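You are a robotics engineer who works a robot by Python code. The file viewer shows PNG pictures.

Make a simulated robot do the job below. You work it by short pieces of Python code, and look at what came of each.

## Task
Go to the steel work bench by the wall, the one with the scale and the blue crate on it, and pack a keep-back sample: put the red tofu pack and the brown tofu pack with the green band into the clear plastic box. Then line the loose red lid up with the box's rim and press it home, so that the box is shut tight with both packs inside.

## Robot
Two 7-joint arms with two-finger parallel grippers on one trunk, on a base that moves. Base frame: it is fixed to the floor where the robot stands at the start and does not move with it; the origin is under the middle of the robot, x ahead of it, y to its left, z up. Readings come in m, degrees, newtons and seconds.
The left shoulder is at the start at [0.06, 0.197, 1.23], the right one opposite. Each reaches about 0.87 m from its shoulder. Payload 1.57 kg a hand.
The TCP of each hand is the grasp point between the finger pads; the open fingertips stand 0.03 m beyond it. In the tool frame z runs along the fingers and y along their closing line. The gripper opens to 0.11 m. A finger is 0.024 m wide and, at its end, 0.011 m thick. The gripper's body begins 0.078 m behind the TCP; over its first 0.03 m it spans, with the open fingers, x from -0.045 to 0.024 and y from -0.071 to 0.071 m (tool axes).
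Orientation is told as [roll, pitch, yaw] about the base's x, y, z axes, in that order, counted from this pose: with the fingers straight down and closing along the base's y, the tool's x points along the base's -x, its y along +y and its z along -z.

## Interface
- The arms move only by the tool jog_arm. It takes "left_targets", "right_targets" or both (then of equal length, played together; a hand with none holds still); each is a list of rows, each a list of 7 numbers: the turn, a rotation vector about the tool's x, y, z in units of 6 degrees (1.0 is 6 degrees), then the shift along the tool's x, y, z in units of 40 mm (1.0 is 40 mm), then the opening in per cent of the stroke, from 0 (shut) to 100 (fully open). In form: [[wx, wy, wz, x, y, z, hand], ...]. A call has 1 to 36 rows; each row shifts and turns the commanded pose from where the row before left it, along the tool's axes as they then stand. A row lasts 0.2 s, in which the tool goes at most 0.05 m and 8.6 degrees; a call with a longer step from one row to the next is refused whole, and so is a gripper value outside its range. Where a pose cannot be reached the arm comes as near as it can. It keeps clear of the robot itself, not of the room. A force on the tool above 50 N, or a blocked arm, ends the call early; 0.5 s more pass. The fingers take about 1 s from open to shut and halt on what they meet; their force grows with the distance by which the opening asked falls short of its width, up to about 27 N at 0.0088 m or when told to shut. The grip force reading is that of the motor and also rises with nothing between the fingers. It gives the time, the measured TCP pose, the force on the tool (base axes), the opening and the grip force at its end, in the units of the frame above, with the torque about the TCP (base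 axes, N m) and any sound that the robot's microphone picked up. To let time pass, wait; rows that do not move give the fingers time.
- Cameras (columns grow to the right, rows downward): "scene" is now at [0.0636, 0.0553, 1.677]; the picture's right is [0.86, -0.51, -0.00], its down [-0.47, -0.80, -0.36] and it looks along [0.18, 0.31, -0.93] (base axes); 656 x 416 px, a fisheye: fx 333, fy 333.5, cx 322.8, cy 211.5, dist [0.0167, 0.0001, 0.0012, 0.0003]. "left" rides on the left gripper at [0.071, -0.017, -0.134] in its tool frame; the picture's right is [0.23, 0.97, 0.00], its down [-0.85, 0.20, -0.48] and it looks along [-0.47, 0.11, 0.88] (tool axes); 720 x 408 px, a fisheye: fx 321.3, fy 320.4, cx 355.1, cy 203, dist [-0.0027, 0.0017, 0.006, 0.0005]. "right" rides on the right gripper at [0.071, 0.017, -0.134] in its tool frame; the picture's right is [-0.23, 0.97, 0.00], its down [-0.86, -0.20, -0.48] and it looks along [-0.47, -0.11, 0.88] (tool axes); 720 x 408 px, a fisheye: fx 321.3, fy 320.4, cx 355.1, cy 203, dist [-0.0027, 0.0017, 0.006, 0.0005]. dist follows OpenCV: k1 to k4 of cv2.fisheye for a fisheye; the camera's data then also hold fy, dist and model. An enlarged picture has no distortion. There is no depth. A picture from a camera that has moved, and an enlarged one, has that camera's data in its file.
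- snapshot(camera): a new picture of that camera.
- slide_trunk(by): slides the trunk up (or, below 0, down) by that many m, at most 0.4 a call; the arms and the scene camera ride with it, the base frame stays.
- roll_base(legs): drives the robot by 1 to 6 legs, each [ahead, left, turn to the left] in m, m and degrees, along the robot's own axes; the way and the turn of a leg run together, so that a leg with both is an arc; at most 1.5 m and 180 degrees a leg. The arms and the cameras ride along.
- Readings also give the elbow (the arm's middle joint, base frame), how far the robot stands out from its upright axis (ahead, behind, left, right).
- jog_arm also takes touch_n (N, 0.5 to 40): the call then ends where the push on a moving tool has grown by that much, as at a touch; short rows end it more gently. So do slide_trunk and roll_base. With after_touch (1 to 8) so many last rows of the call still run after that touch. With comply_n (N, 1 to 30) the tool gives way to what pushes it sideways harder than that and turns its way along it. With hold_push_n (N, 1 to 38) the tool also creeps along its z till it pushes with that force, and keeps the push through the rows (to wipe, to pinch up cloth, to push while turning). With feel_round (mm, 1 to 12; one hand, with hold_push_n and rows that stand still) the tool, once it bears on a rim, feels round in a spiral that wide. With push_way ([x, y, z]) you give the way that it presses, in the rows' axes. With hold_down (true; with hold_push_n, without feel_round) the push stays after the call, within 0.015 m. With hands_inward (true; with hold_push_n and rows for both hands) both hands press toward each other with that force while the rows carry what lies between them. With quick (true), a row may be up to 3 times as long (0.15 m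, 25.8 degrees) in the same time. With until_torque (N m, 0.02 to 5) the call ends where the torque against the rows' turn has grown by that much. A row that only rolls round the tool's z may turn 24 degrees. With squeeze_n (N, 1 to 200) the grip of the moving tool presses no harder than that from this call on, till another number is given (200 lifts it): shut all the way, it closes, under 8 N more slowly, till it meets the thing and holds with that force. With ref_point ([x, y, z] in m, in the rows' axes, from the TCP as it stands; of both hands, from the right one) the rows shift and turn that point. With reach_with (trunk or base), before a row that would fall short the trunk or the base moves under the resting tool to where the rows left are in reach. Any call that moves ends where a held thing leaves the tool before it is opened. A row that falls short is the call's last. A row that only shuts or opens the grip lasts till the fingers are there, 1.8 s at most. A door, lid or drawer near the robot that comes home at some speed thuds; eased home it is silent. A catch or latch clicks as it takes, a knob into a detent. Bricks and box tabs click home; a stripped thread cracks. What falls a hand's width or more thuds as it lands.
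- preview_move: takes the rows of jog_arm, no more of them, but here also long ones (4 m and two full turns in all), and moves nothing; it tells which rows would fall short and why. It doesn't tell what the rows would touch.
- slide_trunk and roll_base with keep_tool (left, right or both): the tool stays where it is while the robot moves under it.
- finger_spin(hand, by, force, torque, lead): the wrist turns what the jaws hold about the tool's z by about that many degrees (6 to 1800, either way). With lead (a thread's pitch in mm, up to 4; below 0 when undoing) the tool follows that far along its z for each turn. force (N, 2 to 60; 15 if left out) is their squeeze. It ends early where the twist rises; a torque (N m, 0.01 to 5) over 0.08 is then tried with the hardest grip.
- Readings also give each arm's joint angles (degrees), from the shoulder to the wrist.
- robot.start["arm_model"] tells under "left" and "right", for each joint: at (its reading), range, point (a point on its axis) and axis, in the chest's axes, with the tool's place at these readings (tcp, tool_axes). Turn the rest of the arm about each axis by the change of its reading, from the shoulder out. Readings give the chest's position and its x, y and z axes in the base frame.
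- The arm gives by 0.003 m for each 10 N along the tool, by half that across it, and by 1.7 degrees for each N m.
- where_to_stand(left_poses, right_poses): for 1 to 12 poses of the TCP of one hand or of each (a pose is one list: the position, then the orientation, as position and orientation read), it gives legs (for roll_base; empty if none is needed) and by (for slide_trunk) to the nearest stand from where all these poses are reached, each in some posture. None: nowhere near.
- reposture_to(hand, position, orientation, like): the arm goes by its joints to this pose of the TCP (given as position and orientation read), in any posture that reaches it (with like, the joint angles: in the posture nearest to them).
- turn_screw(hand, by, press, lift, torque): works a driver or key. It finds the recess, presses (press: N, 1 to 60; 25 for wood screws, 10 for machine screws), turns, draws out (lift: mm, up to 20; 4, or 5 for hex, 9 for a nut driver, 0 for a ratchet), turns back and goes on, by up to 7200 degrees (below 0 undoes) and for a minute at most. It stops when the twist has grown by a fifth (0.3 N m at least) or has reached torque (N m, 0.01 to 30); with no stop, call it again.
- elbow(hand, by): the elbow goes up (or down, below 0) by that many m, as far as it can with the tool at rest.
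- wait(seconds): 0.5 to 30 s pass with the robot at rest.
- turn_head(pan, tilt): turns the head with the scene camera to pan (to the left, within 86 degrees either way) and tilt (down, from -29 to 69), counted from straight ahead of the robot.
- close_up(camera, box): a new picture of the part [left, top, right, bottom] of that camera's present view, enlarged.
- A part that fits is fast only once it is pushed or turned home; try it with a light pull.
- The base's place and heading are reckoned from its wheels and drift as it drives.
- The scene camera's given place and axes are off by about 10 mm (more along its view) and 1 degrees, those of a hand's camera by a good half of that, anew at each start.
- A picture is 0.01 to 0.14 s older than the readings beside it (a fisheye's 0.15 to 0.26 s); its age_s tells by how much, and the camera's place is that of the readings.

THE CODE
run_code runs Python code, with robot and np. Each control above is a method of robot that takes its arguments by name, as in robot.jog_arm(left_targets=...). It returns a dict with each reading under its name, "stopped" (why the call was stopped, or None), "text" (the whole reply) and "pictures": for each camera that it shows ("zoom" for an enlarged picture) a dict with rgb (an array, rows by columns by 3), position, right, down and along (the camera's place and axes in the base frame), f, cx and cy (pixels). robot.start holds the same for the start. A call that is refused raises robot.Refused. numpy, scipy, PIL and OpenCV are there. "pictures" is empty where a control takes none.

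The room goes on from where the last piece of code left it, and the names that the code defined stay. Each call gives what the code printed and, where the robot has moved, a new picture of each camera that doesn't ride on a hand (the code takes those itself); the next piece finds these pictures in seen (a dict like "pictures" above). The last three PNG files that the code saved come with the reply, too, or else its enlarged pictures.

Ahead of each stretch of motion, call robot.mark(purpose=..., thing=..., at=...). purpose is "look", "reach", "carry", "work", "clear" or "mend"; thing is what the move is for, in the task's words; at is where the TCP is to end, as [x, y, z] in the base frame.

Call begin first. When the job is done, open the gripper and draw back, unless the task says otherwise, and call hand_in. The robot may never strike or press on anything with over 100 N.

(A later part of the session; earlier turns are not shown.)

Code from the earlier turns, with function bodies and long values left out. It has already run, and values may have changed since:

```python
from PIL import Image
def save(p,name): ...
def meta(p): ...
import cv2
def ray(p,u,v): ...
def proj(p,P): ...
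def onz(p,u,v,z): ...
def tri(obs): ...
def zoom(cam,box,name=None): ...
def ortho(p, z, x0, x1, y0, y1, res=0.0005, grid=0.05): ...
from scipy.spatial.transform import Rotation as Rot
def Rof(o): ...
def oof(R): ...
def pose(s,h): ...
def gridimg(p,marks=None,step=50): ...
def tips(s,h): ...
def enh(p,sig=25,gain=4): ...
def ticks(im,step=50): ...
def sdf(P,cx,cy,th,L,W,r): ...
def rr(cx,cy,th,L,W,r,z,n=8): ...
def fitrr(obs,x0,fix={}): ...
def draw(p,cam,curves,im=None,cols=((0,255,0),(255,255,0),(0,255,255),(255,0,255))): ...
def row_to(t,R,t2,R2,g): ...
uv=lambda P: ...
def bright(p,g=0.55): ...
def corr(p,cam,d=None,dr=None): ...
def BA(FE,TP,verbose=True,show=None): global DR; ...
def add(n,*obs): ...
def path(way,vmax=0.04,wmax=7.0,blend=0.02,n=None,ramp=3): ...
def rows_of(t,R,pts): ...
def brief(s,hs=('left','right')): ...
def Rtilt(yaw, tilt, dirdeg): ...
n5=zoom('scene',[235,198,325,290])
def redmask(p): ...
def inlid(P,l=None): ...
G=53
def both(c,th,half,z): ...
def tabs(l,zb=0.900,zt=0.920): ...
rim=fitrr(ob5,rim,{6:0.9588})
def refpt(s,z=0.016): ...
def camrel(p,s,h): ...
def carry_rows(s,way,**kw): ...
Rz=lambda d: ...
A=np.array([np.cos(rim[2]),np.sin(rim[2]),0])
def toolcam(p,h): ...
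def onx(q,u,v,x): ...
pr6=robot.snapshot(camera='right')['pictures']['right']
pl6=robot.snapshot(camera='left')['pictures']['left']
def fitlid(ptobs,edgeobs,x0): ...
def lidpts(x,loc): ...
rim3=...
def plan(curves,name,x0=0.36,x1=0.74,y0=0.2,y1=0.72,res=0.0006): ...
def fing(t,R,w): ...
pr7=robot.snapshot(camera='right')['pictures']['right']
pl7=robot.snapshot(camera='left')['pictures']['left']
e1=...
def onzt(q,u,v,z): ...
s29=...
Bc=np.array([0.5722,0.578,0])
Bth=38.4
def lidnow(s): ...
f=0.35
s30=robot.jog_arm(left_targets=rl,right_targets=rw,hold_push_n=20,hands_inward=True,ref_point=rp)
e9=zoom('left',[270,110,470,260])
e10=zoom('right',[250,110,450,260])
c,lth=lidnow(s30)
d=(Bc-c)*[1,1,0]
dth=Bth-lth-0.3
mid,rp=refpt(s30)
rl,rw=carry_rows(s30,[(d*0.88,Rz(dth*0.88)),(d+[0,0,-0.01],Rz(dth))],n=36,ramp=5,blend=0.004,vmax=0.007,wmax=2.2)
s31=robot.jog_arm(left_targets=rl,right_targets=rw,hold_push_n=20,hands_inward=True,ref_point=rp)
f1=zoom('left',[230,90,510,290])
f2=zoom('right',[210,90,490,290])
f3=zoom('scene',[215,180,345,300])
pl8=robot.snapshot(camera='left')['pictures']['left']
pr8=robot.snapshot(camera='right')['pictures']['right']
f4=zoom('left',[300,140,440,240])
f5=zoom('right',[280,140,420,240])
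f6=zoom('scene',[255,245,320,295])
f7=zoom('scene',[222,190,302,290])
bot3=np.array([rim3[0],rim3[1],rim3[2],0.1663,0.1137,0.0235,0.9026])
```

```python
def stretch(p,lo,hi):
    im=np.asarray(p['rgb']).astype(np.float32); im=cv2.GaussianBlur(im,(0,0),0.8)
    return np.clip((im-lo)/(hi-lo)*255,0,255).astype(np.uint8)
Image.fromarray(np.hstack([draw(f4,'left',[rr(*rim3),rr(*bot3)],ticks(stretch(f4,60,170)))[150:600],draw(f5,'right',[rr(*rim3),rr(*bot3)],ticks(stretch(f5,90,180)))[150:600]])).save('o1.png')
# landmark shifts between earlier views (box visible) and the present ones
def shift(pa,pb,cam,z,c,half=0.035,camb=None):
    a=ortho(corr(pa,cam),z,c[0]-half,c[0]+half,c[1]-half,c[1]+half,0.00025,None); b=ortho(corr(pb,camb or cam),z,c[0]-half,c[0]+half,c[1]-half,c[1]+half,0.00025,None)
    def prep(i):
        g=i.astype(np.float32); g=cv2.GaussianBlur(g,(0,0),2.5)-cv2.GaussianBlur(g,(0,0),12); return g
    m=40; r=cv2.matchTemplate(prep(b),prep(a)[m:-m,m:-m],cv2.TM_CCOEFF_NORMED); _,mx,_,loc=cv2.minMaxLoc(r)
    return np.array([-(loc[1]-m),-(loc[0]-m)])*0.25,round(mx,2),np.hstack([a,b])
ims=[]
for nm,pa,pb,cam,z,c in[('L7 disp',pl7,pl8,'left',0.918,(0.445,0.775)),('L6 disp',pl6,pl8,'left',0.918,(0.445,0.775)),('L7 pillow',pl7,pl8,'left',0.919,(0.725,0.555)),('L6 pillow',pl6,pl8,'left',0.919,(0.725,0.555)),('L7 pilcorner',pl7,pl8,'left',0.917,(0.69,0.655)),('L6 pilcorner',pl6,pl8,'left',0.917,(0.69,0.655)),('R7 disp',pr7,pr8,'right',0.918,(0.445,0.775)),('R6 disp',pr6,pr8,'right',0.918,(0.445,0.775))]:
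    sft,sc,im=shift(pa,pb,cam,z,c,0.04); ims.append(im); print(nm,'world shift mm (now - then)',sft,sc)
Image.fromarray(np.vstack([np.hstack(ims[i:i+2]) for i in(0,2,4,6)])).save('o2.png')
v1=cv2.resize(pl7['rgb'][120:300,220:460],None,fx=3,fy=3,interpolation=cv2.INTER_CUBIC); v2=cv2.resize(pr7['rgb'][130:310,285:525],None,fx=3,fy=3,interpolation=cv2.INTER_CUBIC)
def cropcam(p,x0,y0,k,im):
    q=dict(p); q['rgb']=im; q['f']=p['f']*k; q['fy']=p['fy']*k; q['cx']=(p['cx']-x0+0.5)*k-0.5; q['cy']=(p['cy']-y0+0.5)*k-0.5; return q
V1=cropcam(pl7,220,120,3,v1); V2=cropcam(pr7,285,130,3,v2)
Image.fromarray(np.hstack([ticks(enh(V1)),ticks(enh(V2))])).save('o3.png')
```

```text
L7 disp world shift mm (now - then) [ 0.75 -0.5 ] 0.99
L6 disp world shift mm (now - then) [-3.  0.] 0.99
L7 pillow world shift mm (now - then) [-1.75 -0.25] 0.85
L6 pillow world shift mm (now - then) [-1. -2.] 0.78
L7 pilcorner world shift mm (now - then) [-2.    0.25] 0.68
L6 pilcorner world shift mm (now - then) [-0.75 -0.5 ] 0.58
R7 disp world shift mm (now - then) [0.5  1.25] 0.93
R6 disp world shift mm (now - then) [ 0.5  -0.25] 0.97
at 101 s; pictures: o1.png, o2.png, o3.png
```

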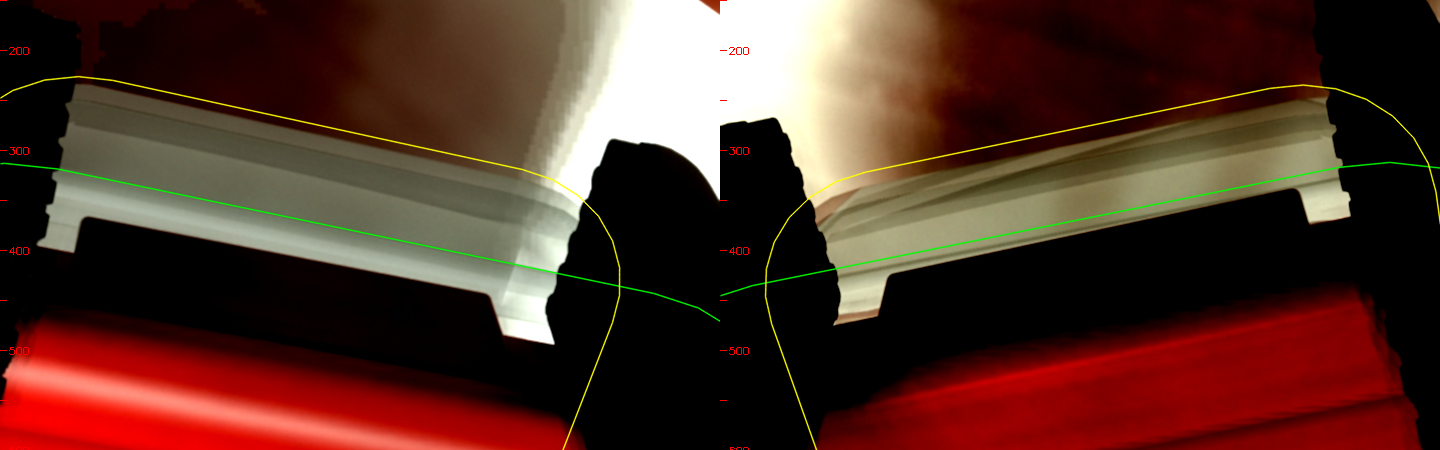

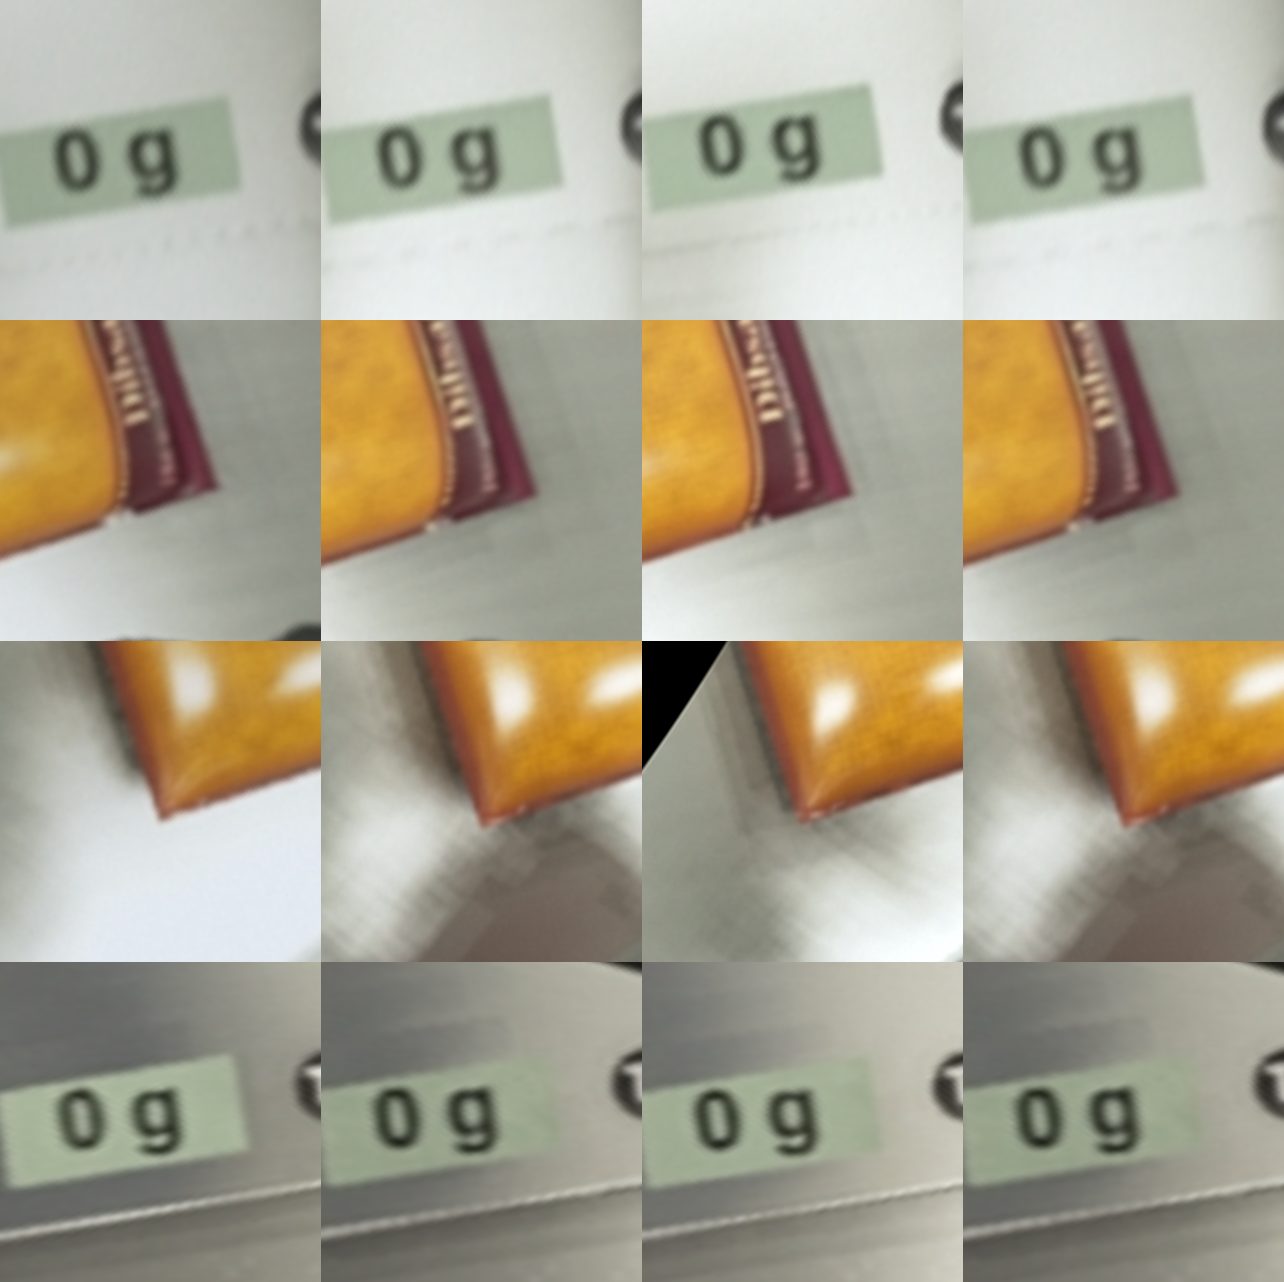

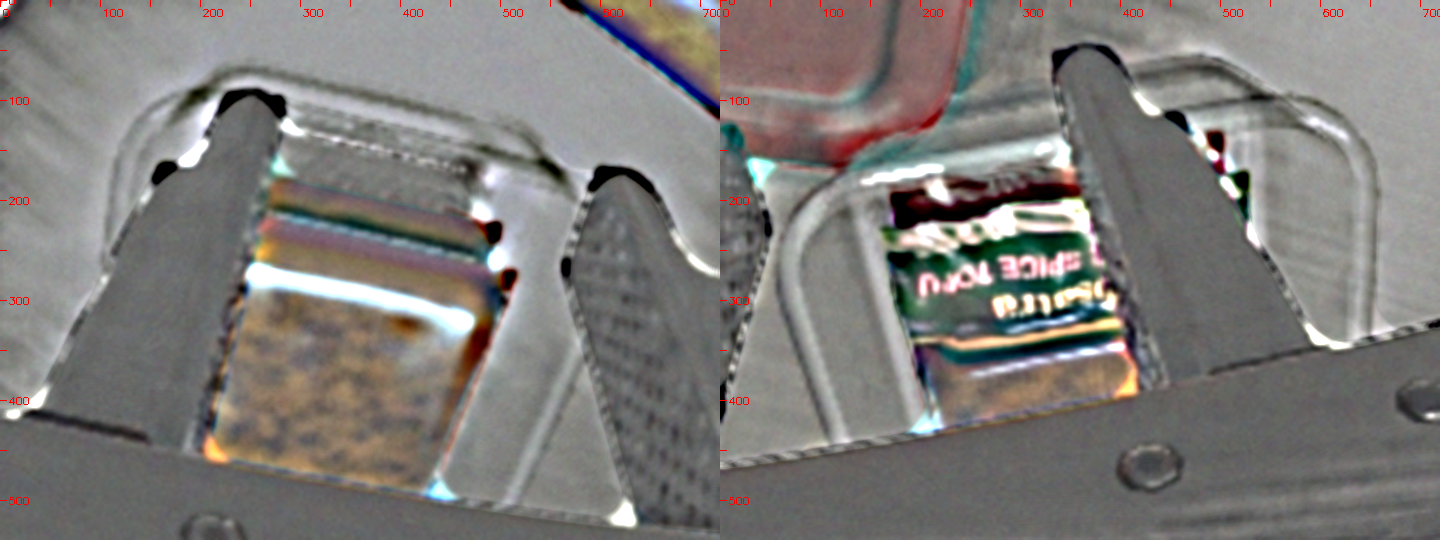

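```python
fx={3:0.1844,4:0.1333,5:0.0284,6:0.9588}
oV1=[('left',V1,[(105,240),(112,170),(125,125),(160,95),(560,170),(575,195),(522,500),(552,430),(585,358)])]
oV2=[('right',V2,[(58,260),(68,215),(100,180),(75,350),(102,440),(450,108),(550,95),(600,102),(640,135),(657,190),(655,320)])]
r1=fitrr(oV1,rim3,{**fx,2:rim3[2]}); r2=fitrr(oV2,rim3,{**fx,2:rim3[2]}); r12=fitrr(oV1+oV2,rim3,fx); fitrr(oV2,rim3,fx)
oe1=[('left',e1,[(359,300),(366,255),(395,212),(450,184),(600,163),(715,148),(362,420)])]; fitrr(oe1,rim3,fx)
A=np.array([np.cos(rim3[2]),np.sin(rim3[2]),0]); Bv=np.array([-A[1],A[0],0]); B0=np.array([rim3[0],rim3[1],0])
inbox=lambda P:np.round(np.stack([(np.atleast_2d(P)-B0)@A,(np.atleast_2d(P)-B0)@Bv,np.atleast_2d(P)[:,2]],1)*1000,1)
def endmeas(p,h,tabpx,rimpx,botpx=None):
    q=corr(p,h); qt=toolcam(p,h)
    # tab corners: place on the tool plane found at the grip, carried with the camera's own pose
    xp=-0.0122 if h=='left' else -0.0131
    Pt=np.array([onx(qt,u,v,xp) for u,v in tabpx]); P=np.array([q['position']+ray(q,u,v)*np.linalg.norm(pt-qt['position']) for (u,v),pt in zip(tabpx,Pt)])
    print(h,'tab in tool',np.round(Pt*1000,1).tolist()); print('  tab in box',inbox(P).tolist())
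    Rm=np.array([onz(q,u,v,0.9588) for u,v in rimpx]); print('  rim edge',inbox(Rm).tolist())
    if botpx: print('  bottom edge',inbox(np.array([onz(q,u,v,0.9026) for u,v in botpx])).tolist())
    return P,Rm
endmeas(f4,'left',[(82,366),(490,444),(67,452),(518,535)],[(60,319),(500,413)],[(110,237),(500,332)])
endmeas(f5,'right',[(168,426),(579,338),(148,519),(601,422)],[(125,427),(615,326)],[(180,329),(550,253)])
xs=fitlid([],[('scene',f7,[(149,245),(156,212),(180,186),(250,141),(330,91),(375,66)],0.0235),('scene',f7,[(170,295),(250,399),(330,500),(365,545),(400,567),(440,572)],0.010)],np.r_[0.566,0.582,0.970,0,0,np.radians(38.6)]) if False else None
for zt in(0.9925,):
    a=fitrr([('scene',f7,[(149,245),(156,212),(180,186),(250,141),(330,91),(375,66)])],[0.566,0.582,0.674,0.189,0.139,0.029,zt],{2:np.radians(38.6),3:0.189,4:0.139,5:0.029,6:zt-0.002}); print(inbox(np.r_[a[:2],0]))
    a=fitrr([('scene',f7,[(170,295),(250,399),(330,500),(365,545),(400,567),(440,572)])],[0.566,0.582,0.674,0.189,0.139,0.029,zt],{3:0.189,4:0.139,5:0.029,6:0.9815}); print(inbox(np.r_[a[:2],0]))
# same scene camera, box alone, earlier at this stand
a=fitrr([('scene',f6,[(240,399),(260,411),(285,416),(305,412),(380,361),(460,303)])],bot3,{2:rim3[2],3:0.1663,4:0.1137,5:0.0235,6:0.9026}); print('box bottom now (scene)',inbox(np.r_[a[:2],0]))
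a=fitrr([('scene',n5,[(310,570),(330,586),(362,594),(395,586),(480,527),(560,463),(577,430)])],bot3,{2:rim[2],3:0.1663,4:0.1137,5:0.0235,6:0.9026})
a=fitrr([('scene',n5,[(62,240),(72,200),(150,146),(280,62),(325,50),(365,66),(480,194),(590,318),(606,360),(592,403),(100,313),(200,440),(290,553)])],rim,{3:0.1844,4:0.1333,5:0.0284,6:0.9588})
```

```text
c [0.5729 0.579 ] th 38.18 LWr [0.1844 0.1333 0.0284] z 0.9588 rms 1.63 max 4.08
c [0.5735 0.5774] th 38.18 LWr [0.1844 0.1333 0.0284] z 0.9588 rms 0.62 max 1.03
c [0.5732 0.5782] th 38.65 LWr [0.1844 0.1333 0.0284] z 0.9588 rms 1.36 max 4.23
c [0.5738 0.5765] th 36.94 LWr [0.1844 0.1333 0.0284] z 0.9588 rms 0.52 max 1.16
c [0.5723 0.5803] th 38.09 LWr [0.1844 0.1333 0.0284] z 0.9588 rms 0.13 max 0.24
left tab in tool [[-12.2, -25.5, 33.3], [-12.2, 24.1, 34.4], [-12.2, -25.1, 13.3], [-12.2, 24.7, 14.4]]
  tab in box [[91.1, 34.3, 968.0], [91.7, -15.3, 967.6], [90.6, 34.2, 987.9], [91.2, -15.6, 987.6]]
  rim edge [[92.2, 37.9, 958.8], [91.9, -17.9, 958.8]]
  bottom edge [[81.9, 33.4, 902.6], [80.2, -30.5, 902.6]]
right tab in tool [[-13.1, -25.1, 33.6], [-13.1, 24.7, 34.1], [-13.1, -24.7, 12.3], [-13.1, 24.7, 13.4]]
  tab in box [[-96.0, -17.3, 972.6], [-96.6, 32.5, 972.4], [-95.3, -17.1, 993.8], [-96.0, 32.4, 993.1]]
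  rim edge [[-90.7, -26.2, 958.8], [-91.1, 37.6, 958.8]]
  bottom edge [[-80.7, -28.2, 902.6], [-80.6, 33.0, 902.6]]
c [0.5662 0.5823] th 38.6 LWr [0.189 0.139 0.029] z 0.9905 rms 0.27 max 0.5
[[-3.4  7.4  0. ]]
c [0.5656 0.5812] th 39.36 LWr [0.189 0.139 0.029] z 0.9815 rms 0.27 max 0.52
[[-4.5  6.9  0. ]]
c [0.5723 0.5791] th 38.18 LWr [0.1663 0.1137 0.0235] z 0.9026 rms 0.2 max 0.35
box bottom now (scene) [[-0.6  1.1  0. ]]
c [0.5696 0.5725] th 39.1 LWr [0.1663 0.1137 0.0235] z 0.9026 rms 0.54 max 0.87
c [0.5701 0.5727] th 38.56 LWr [0.1844 0.1333 0.0284] z 0.9588 rms 0.52 max 1.28
at 101 s; pictures: none, as the robot has not moved
```

```python
mid,rp=refpt(s31,0.03)
Q=Rz(-0.5)@Rot.from_rotvec(Bv*np.radians(-1.43)).as_matrix(); d=0.003*A-0.007*Bv+[0,0,-0.0055]
rl,rw=carry_rows(s31,[(d,Q)],n=8,ramp=2.5); rl+=[[0,0,0,0,0,0,G]]*2; rw+=[[0,0,0,0,0,0,G]]*2
robot.mark(purpose='carry',thing='red lid',at=(B0-0.1065*A+[0,0,0.98]).tolist())
s32=robot.jog_arm(left_targets=rl,right_targets=rw,hold_push_n=20,hands_inward=True,ref_point=rp); brief(s32)
print('gap',np.linalg.norm(np.array(s32['left_position'])-s32['right_position']),lidnow(s32),inbox(s32['left_position']),inbox(s32['right_position']))
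def look3():
    g={}
    g['L']=zoom('left',[300,140,440,240]); g['R']=zoom('right',[280,140,420,240]); g['S']=zoom('scene',[222,190,302,290]); g['S2']=zoom('scene',[255,245,320,295])
    g['l']=robot.snapshot(camera='left')['pictures']['left']; g['r']=robot.snapshot(camera='right')['pictures']['right']
    Image.fromarray(np.vstack([np.hstack([ticks(bright(g['L'],0.7)),ticks(bright(g['R'],0.7))])[150:600],np.hstack([draw(g['L'],'left',[rr(*rim3),rr(*bot3)],ticks(stretch(g['L'],50,170))),draw(g['R'],'right',[rr(*rim3),rr(*bot3)],ticks(stretch(g['R'],80,180)))])[150:600]])).save('o1.png')
    Image.fromarray(np.hstack([draw(g['S2'],'scene',[rr(*rim3),rr(*bot3)],ticks(g['S2']['rgb'])),ticks(g['S']['rgb'])])).save('o2.png')
    return g
w2=look3()
for nm,pa,pb,cam,z,c in[('L7 disp',pl7,w2['l'],'left',0.918,(0.445,0.775)),('L7 pillow',pl7,w2['l'],'left',0.919,(0.725,0.555)),('L7 pilcorner',pl7,w2['l'],'left',0.917,(0.69,0.655)),('R7 disp',pr7,w2['r'],'right',0.918,(0.445,0.775))]:
    sft,sc,im=shift(pa,pb,cam,z,c,0.04); print(nm,sft,sc)
```

```text
t 103.2 stopped None
left [0.6568, 0.6454, 0.9982] [1.1, 2.8, -141.7] F [15.6, 13.0, -0.2] T [0.31, -0.06, -0.13] w 0.0583 gf 0.1 q [9.5, 53.4, 36.4, 82.0, -37.6, 53.9, -114.2]
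right [0.4888, 0.5128, 0.9979] [0.5, 0.7, 38.3] F [-16.0, -13.2, 0.5] T [-0.29, 0.03, -0.08] w 0.0587 gf 0.2 q [-19.6, 28.8, 9.7, 119.5, -7.7, 32.9, 5.8]
>> ["left joints allow a turn about the tool's z of: [70.0, -270.0]", "right joints allow a turn about the tool's z of: [40.0, -220.0]"]
gap 0.21402534896595776 (array([0.5728 , 0.5791 , 0.99805]), np.float64(38.283527896440276)) [[106.9   1.  998.2]] [[-1.072e+02  6.000e-01  9.979e+02]]
L7 disp [ 0.75 -1.25] 0.98
L7 pillow [-1.  -0.5] 0.88
L7 pilcorner [-1.75 -0.25] 0.65
R7 disp [-1.5  0.5] 0.96
at 103 s; pictures: scene, o1.png, o2.png
```

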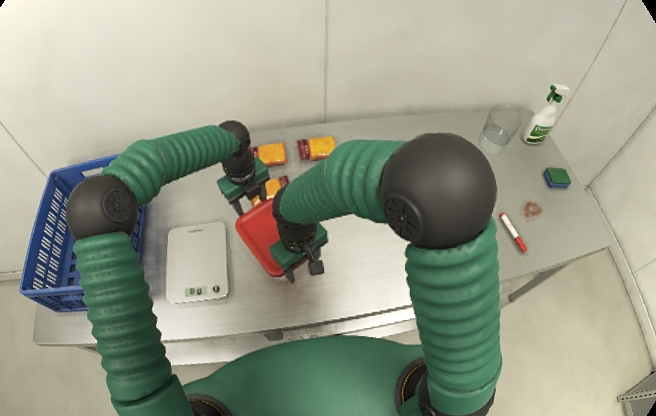

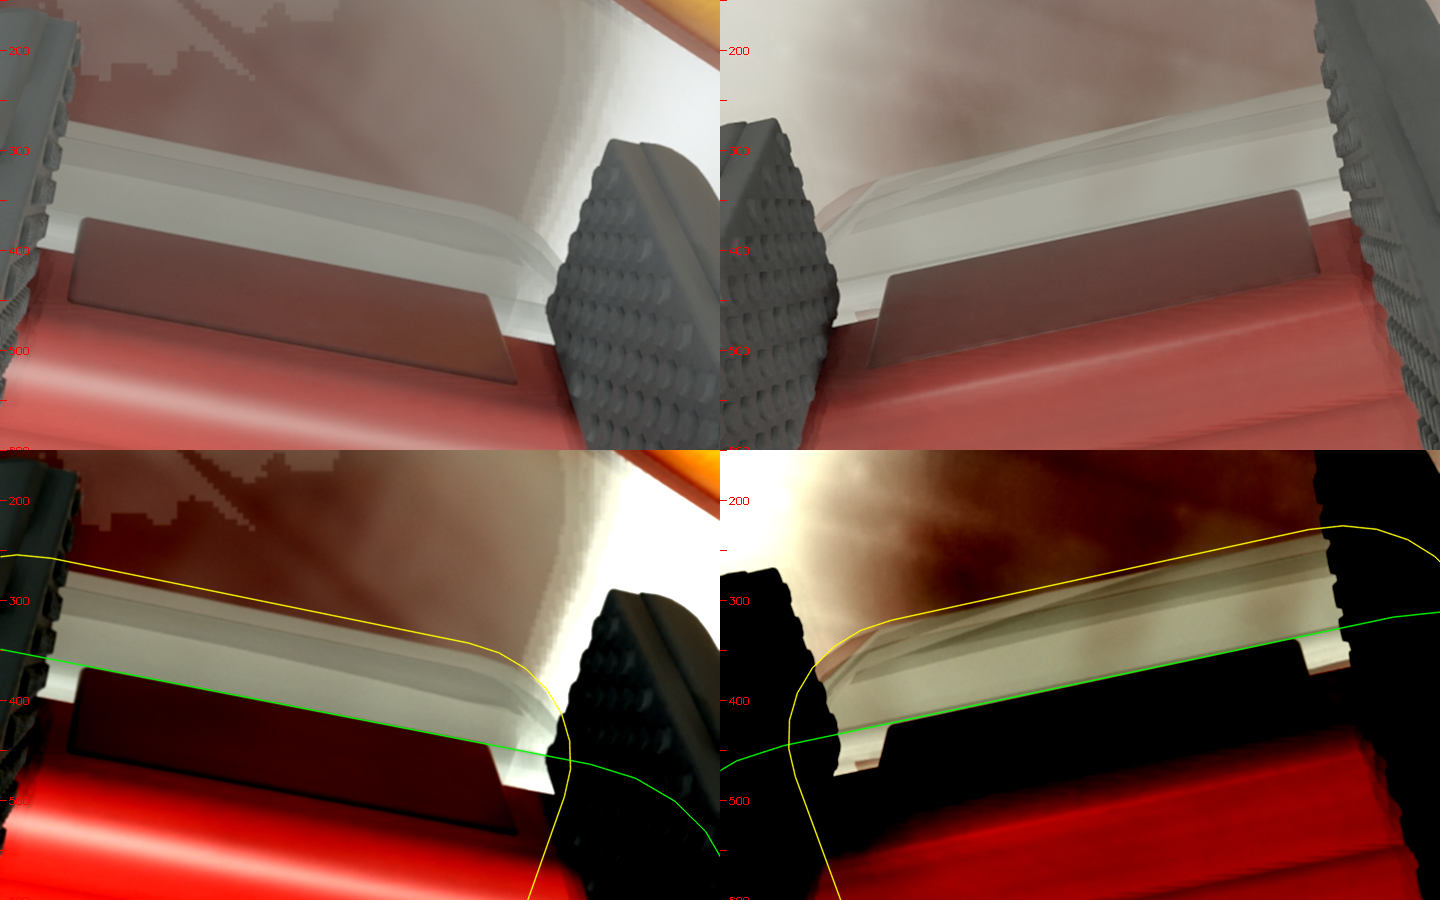

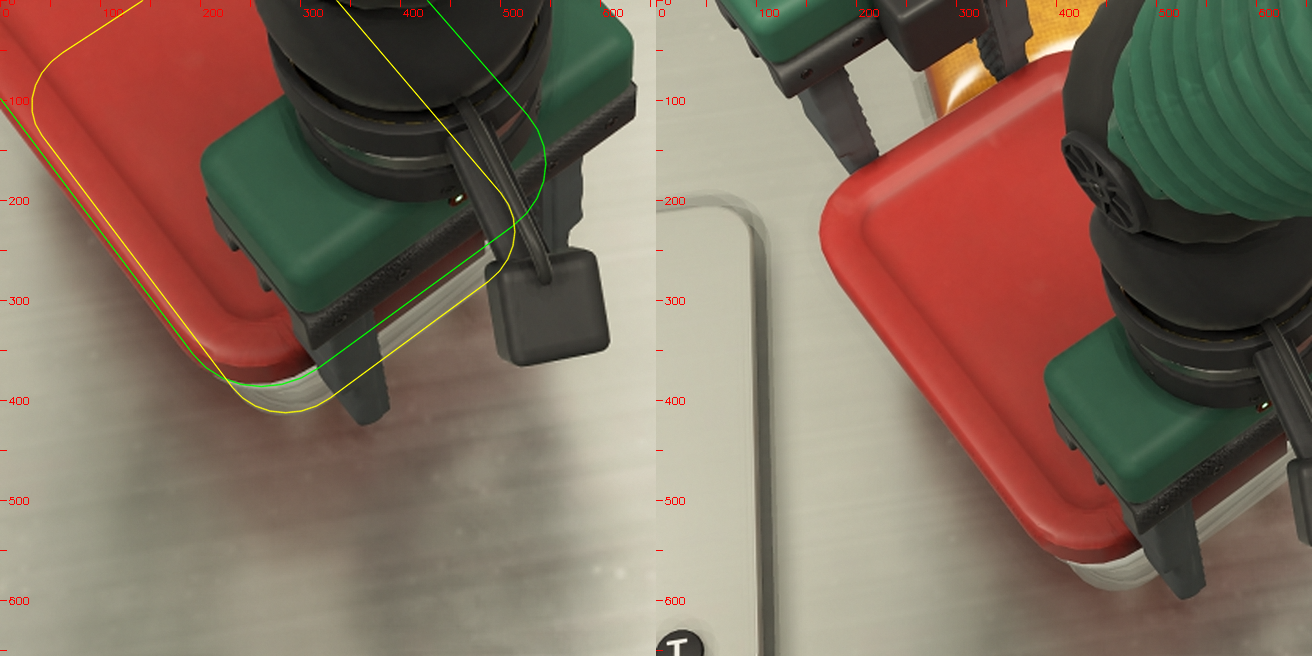

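```python
S=w2['S']
a=fitrr([('scene',S,[(163,233),(170,202),(195,175),(260,134),(340,83),(385,56)])],[0.572,0.579,0.668,0.189,0.139,0.029,0.985],{2:np.radians(38.3),3:0.189,4:0.139,5:0.029,6:0.9865}); print(inbox(np.r_[a[:2],0]))
m=redmask(S); ed=[(int(np.argmax(m[v,160:]))+160-0.5,v) for v in(290,330,370,410,450,490,520)]; print(ed)
a=fitrr([('scene',S,ed+[(385,545),(420,561),(455,562)])],[0.572,0.579,0.668,0.189,0.139,0.029,0.975],{3:0.189,4:0.139,5:0.029,6:0.9755}); print(inbox(np.r_[a[:2],0]))
endmeas(w2['L'],'left',[(82,367),(490,444),(67,452),(518,535)],[(56,358),(540,451)])
endmeas(w2['R'],'right',[(168,426),(579,338),(148,519),(601,422)],[(125,430),(615,326)]);
```

```text
c [0.5733 0.5786] th 38.3 LWr [0.189 0.139 0.029] z 0.9865 rms 0.22 max 0.31
[[-0.   0.1  0. ]]
[(187.5, 290), (218.5, 330), (248.5, 370), (277.5, 410), (308.5, 450), (338.5, 490), (360.5, 520)]
c [0.5714 0.5779] th 38.39 LWr [0.189 0.139 0.029] z 0.9755 rms 0.32 max 0.54
[[-1.9  0.7  0. ]]
left tab in tool [[-12.2, -25.5, 33.0], [-12.2, 24.1, 34.4], [-12.2, -25.1, 13.3], [-12.2, 24.7, 14.4]]
  tab in box [[94.7, 26.0, 964.8], [94.7, -23.6, 964.2], [93.7, 25.9, 984.4], [93.8, -23.8, 984.2]]
  rim edge [[92.4, 29.2, 958.8], [92.6, -31.6, 958.8]]
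right tab in tool [[-13.1, -25.1, 33.6], [-13.1, 24.7, 34.1], [-13.1, -24.7, 12.3], [-13.1, 24.7, 13.4]]
  tab in box [[-94.8, -23.1, 965.1], [-95.0, 26.6, 965.1], [-94.6, -23.0, 986.3], [-94.7, 26.5, 985.8]]
  rim edge [[-92.5, -30.1, 958.8], [-92.6, 31.3, 958.8]]
at 103 s; pictures: none, as the robot has not moved
```

```python
mid,rp=refpt(s32,0.03)
rl,rw=carry_rows(s32,[(-0.0004*Bv+[0,0,-0.009],np.eye(3))],n=8,ramp=2); rl+=[[0,0,0,0,0,0,G]]*2; rw+=[[0,0,0,0,0,0,G]]*2
s33=robot.jog_arm(left_targets=rl,right_targets=rw,hold_push_n=20,hands_inward=True,ref_point=rp); brief(s33)
print('gap',np.linalg.norm(np.array(s33['left_position'])-s33['right_position']),inbox(s33['left_position']),inbox(s33['right_position']))
w3=look3()
```

```text
t 105.4 stopped None
left [0.6568, 0.6445, 0.9899] [1.1, 2.7, -141.6] F [15.2, 12.7, 0.6] T [0.28, -0.05, -0.01] w 0.0583 gf 0.0 q [9.2, 54.3, 35.9, 82.0, -38.0, 53.1, -113.8]
right [0.4887, 0.5118, 0.9889] [0.5, 0.6, 38.4] F [-15.8, -12.2, -0.9] T [-0.3, 0.07, 0.08] w 0.0587 gf 0.4 q [-19.8, 30.1, 9.3, 119.6, -8.1, 31.4, 5.9]
>> ["left joints allow a turn about the tool's z of: [70.0, -270.0]", "right joints allow a turn about the tool's z of: [40.0, -220.0]"]
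gap 0.21416792476932672 [[1.063e+02 3.000e-01 9.899e+02]] [[-1.079e+02 -1.000e-01  9.889e+02]]
at 105 s; pictures: scene, o1.png, o2.png
```

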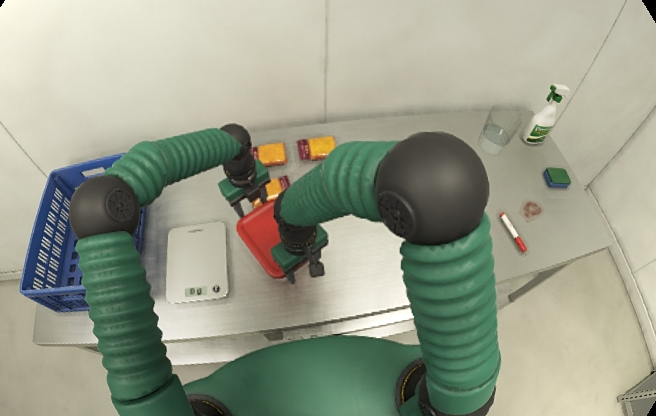

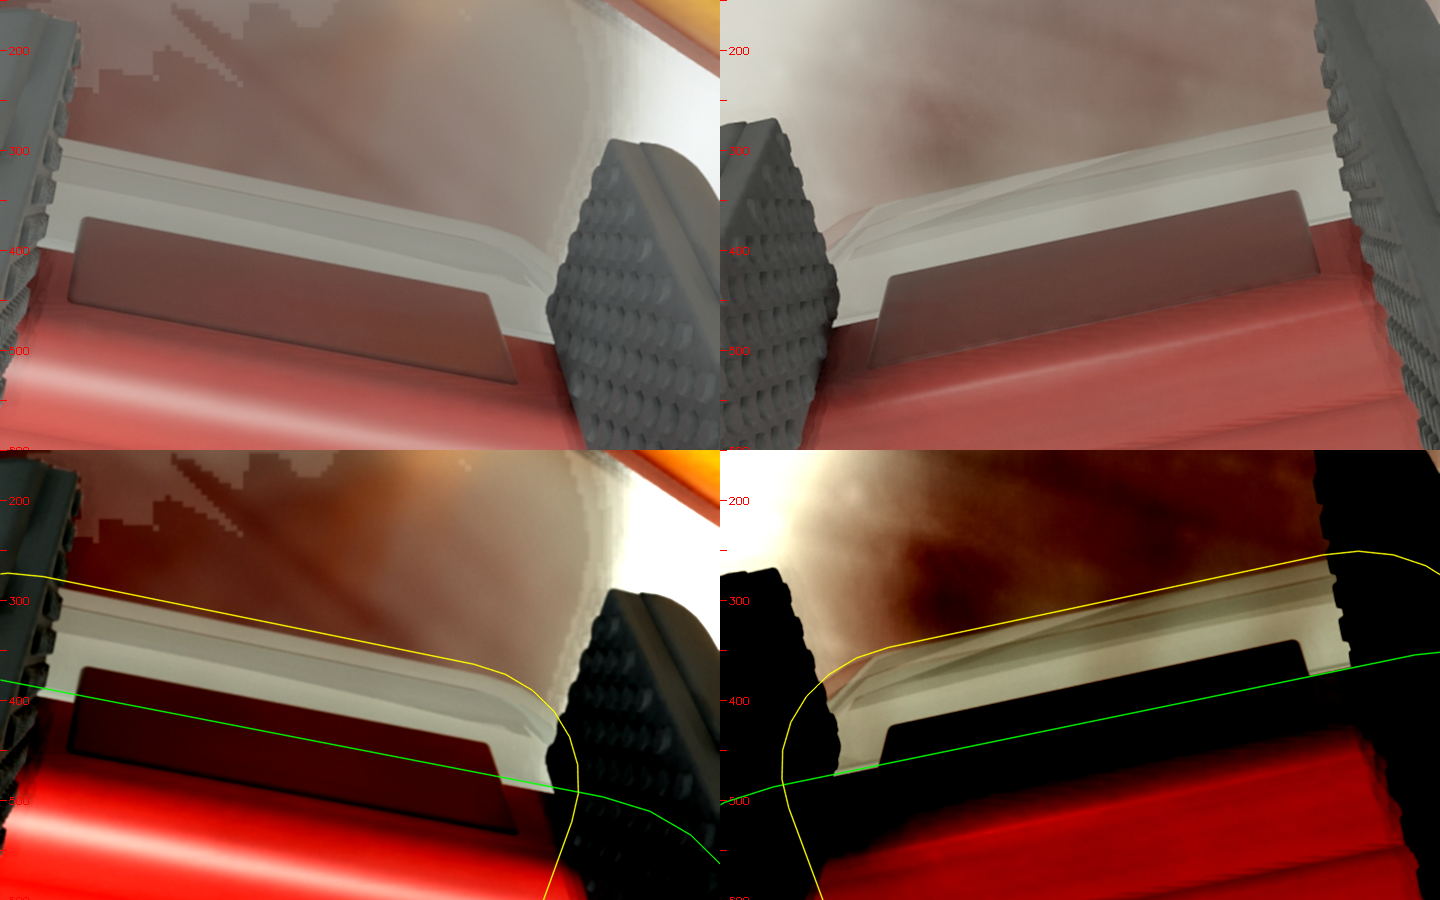

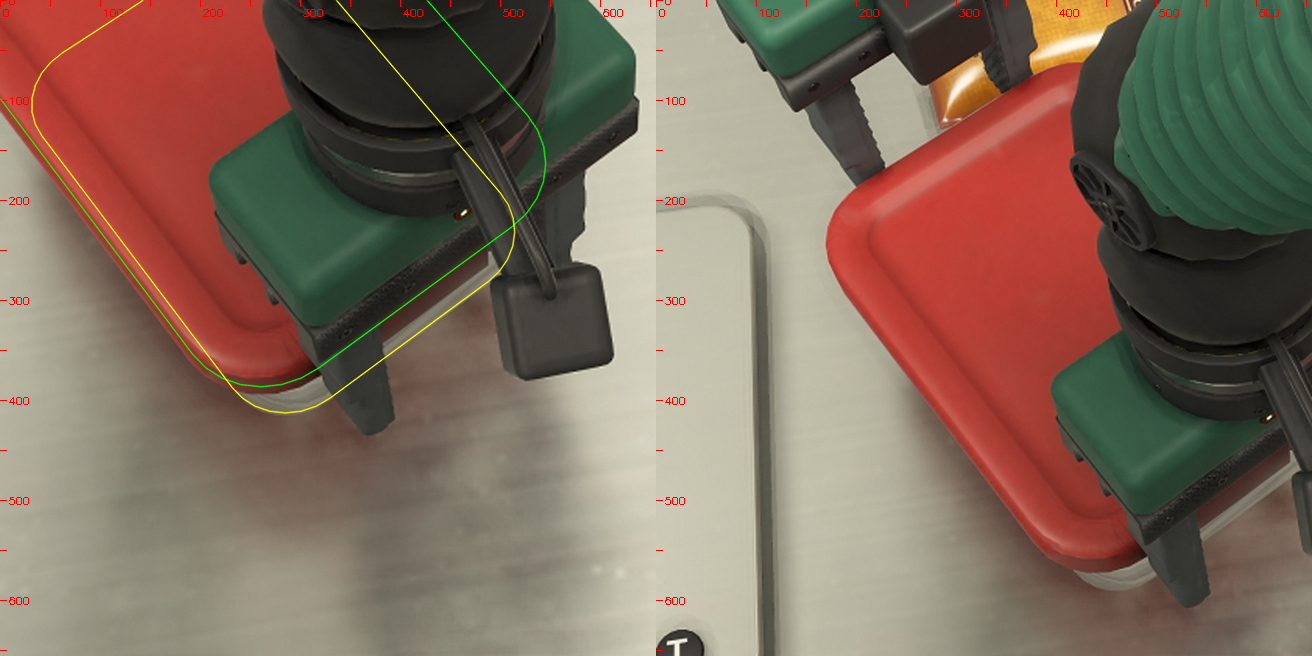

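```python
mid,rp=refpt(s33,0.03)
rl,rw=carry_rows(s33,[(0.0003*A+0.0002*Bv+[0,0,-0.009],Rot.from_rotvec(Bv*np.radians(0.15)).as_matrix())],n=8,ramp=2); rl+=[[0,0,0,0,0,0,G]]*2; rw+=[[0,0,0,0,0,0,G]]*2
s34=robot.jog_arm(left_targets=rl,right_targets=rw,hold_push_n=20,hands_inward=True,ref_point=rp); brief(s34)
print('gap',np.linalg.norm(np.array(s34['left_position'])-s34['right_position']),inbox(s34['left_position']),inbox(s34['right_position']))
w4=look3()
```

```text
t 107.6 stopped None
left [0.6581, 0.6451, 0.9812] [1.1, 2.6, -141.7] F [15.4, 12.6, 0.2] T [0.15, -0.14, -0.1] w 0.0583 gf 0.5 q [8.9, 55.3, 35.4, 81.8, -38.4, 52.2, -113.8]
right [0.4883, 0.5132, 0.9795] [0.7, 0.6, 38.3] F [-15.2, -12.9, 0.0] T [-0.19, 0.14, -0.07] w 0.0587 gf 0.5 q [-20.1, 31.5, 8.9, 119.6, -8.4, 29.9, 6.3]
>> ["left joints allow a turn about the tool's z of: [70.0, -270.0]", "right joints allow a turn about the tool's z of: [40.0, -220.0]"]
gap 0.21501753416872776 [[107.7  -0.  981.2]] [[-107.3    1.2  979.5]]
at 108 s; pictures: scene, o1.png, o2.png
```

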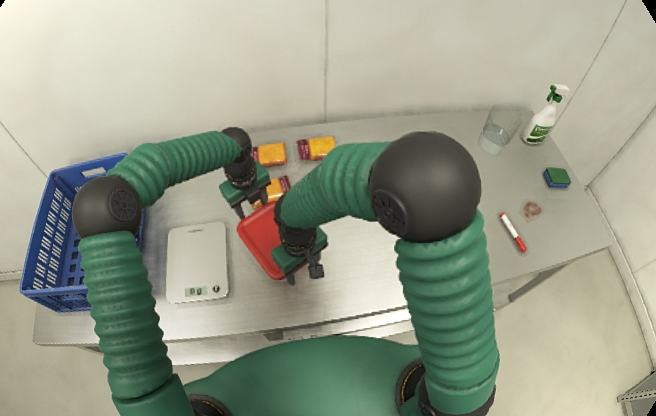

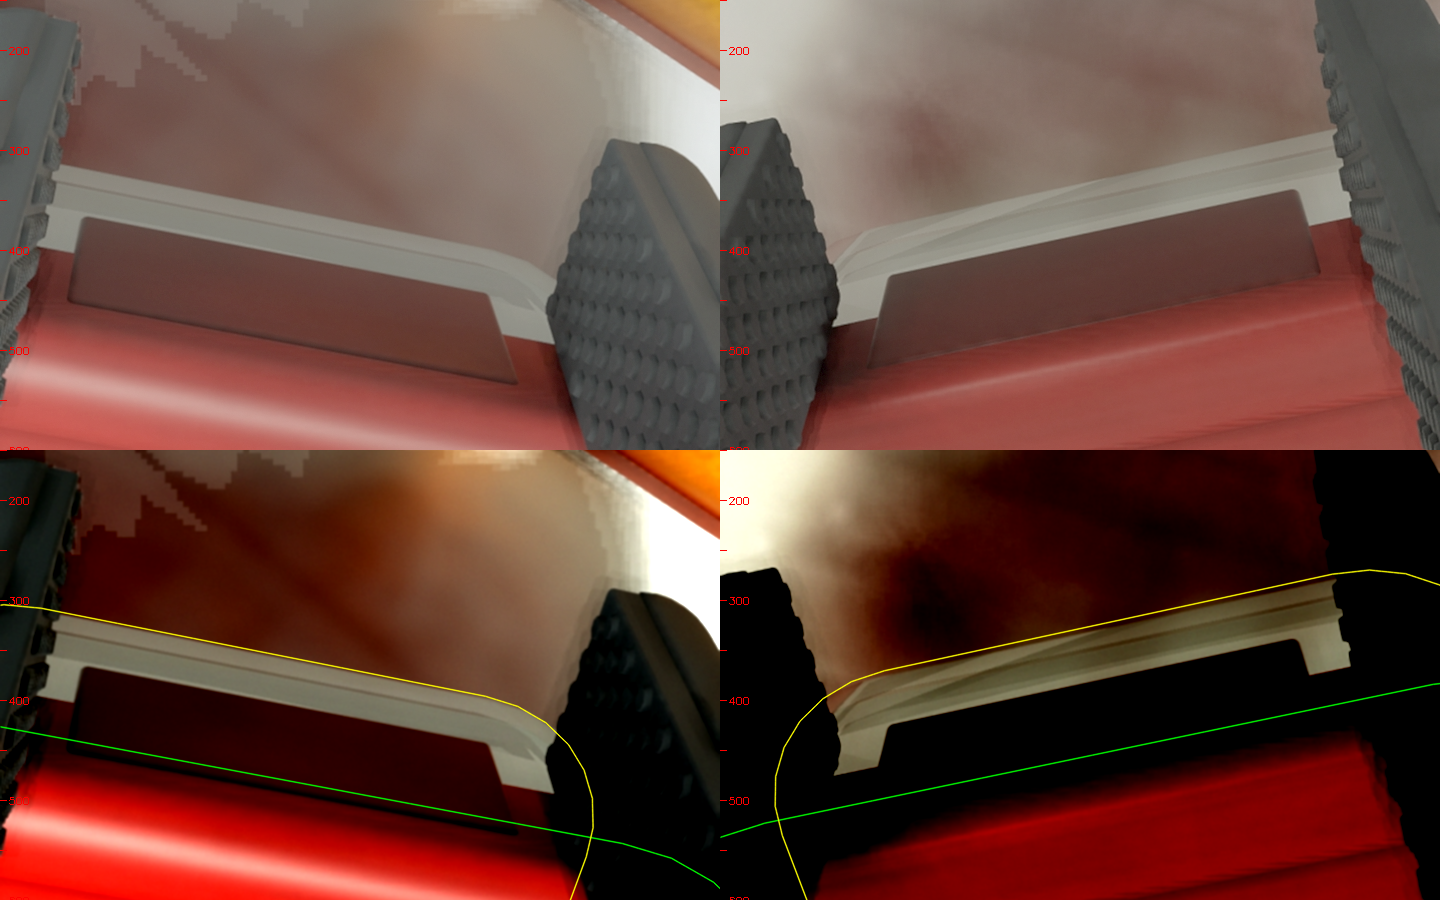

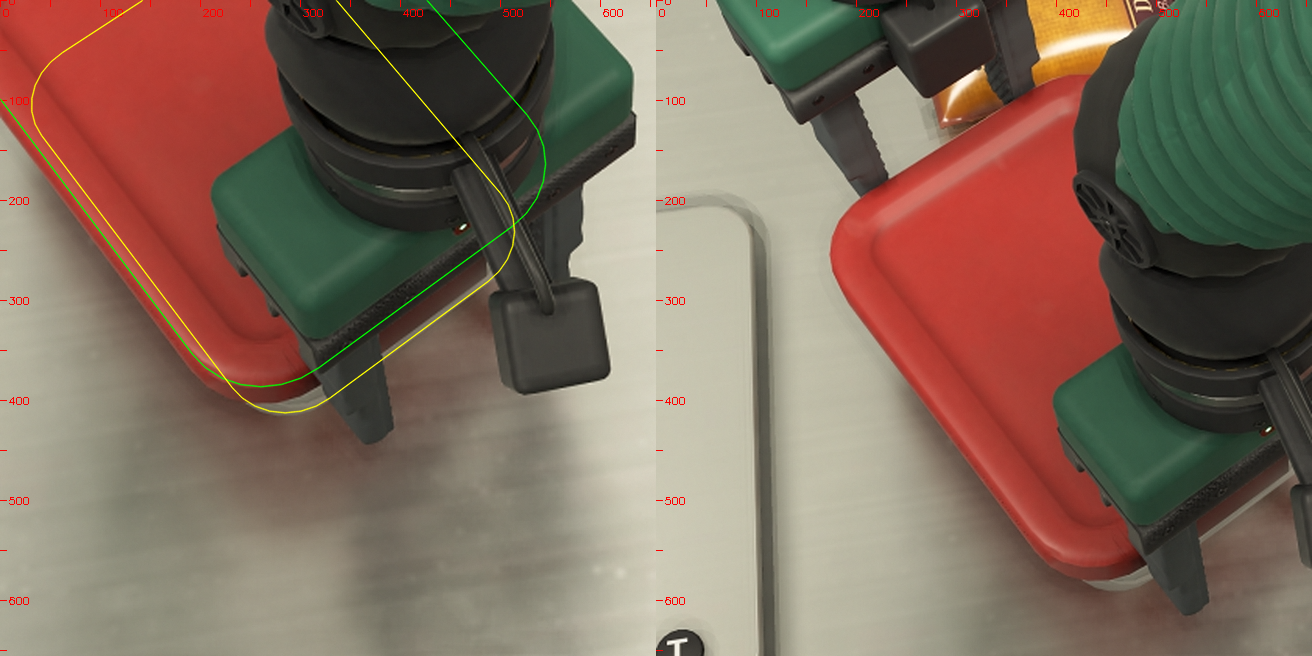

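```python
mid,rp=refpt(s34,0.03)
rl,rw=carry_rows(s34,[([0,0,-0.007],Rot.from_rotvec(Bv*np.radians(0.25)).as_matrix())],n=7,ramp=2); rl+=[[0,0,0,0,0,0,G]]*3; rw+=[[0,0,0,0,0,0,G]]*3
s35=robot.jog_arm(left_targets=rl,right_targets=rw,hold_push_n=20,hands_inward=True,ref_point=rp); brief(s35)
print('gap',np.linalg.norm(np.array(s35['left_position'])-s35['right_position']),inbox(s35['left_position']),inbox(s35['right_position']))
w5=look3()
```

```text
t 109.8 stopped None
left [0.6554, 0.6441, 0.9746] [1.1, 2.2, -141.8] F [14.5, 13.1, 4.0] T [0.22, 0.0, -0.11] w 0.0583 gf 0.2 q [8.9, 56.5, 35.3, 80.9, -38.4, 52.3, -114.3]
right [0.4892, 0.513, 0.9735] [0.6, 0.4, 38.1] F [-14.7, -12.8, 4.6] T [-0.15, 0.11, -0.11] w 0.0587 gf 0.7 q [-20.3, 32.4, 8.7, 119.6, -8.5, 28.9, 6.5]
>> ["left joints allow a turn about the tool's z of: [70.0, -270.0]", "right joints allow a turn about the tool's z of: [40.0, -220.0]"]
gap 0.2116857576692395 [[1.050e+02 8.000e-01 9.746e+02]] [[-1.067e+02  5.000e-01  9.735e+02]]
at 110 s; pictures: scene, o1.png, o2.png
```

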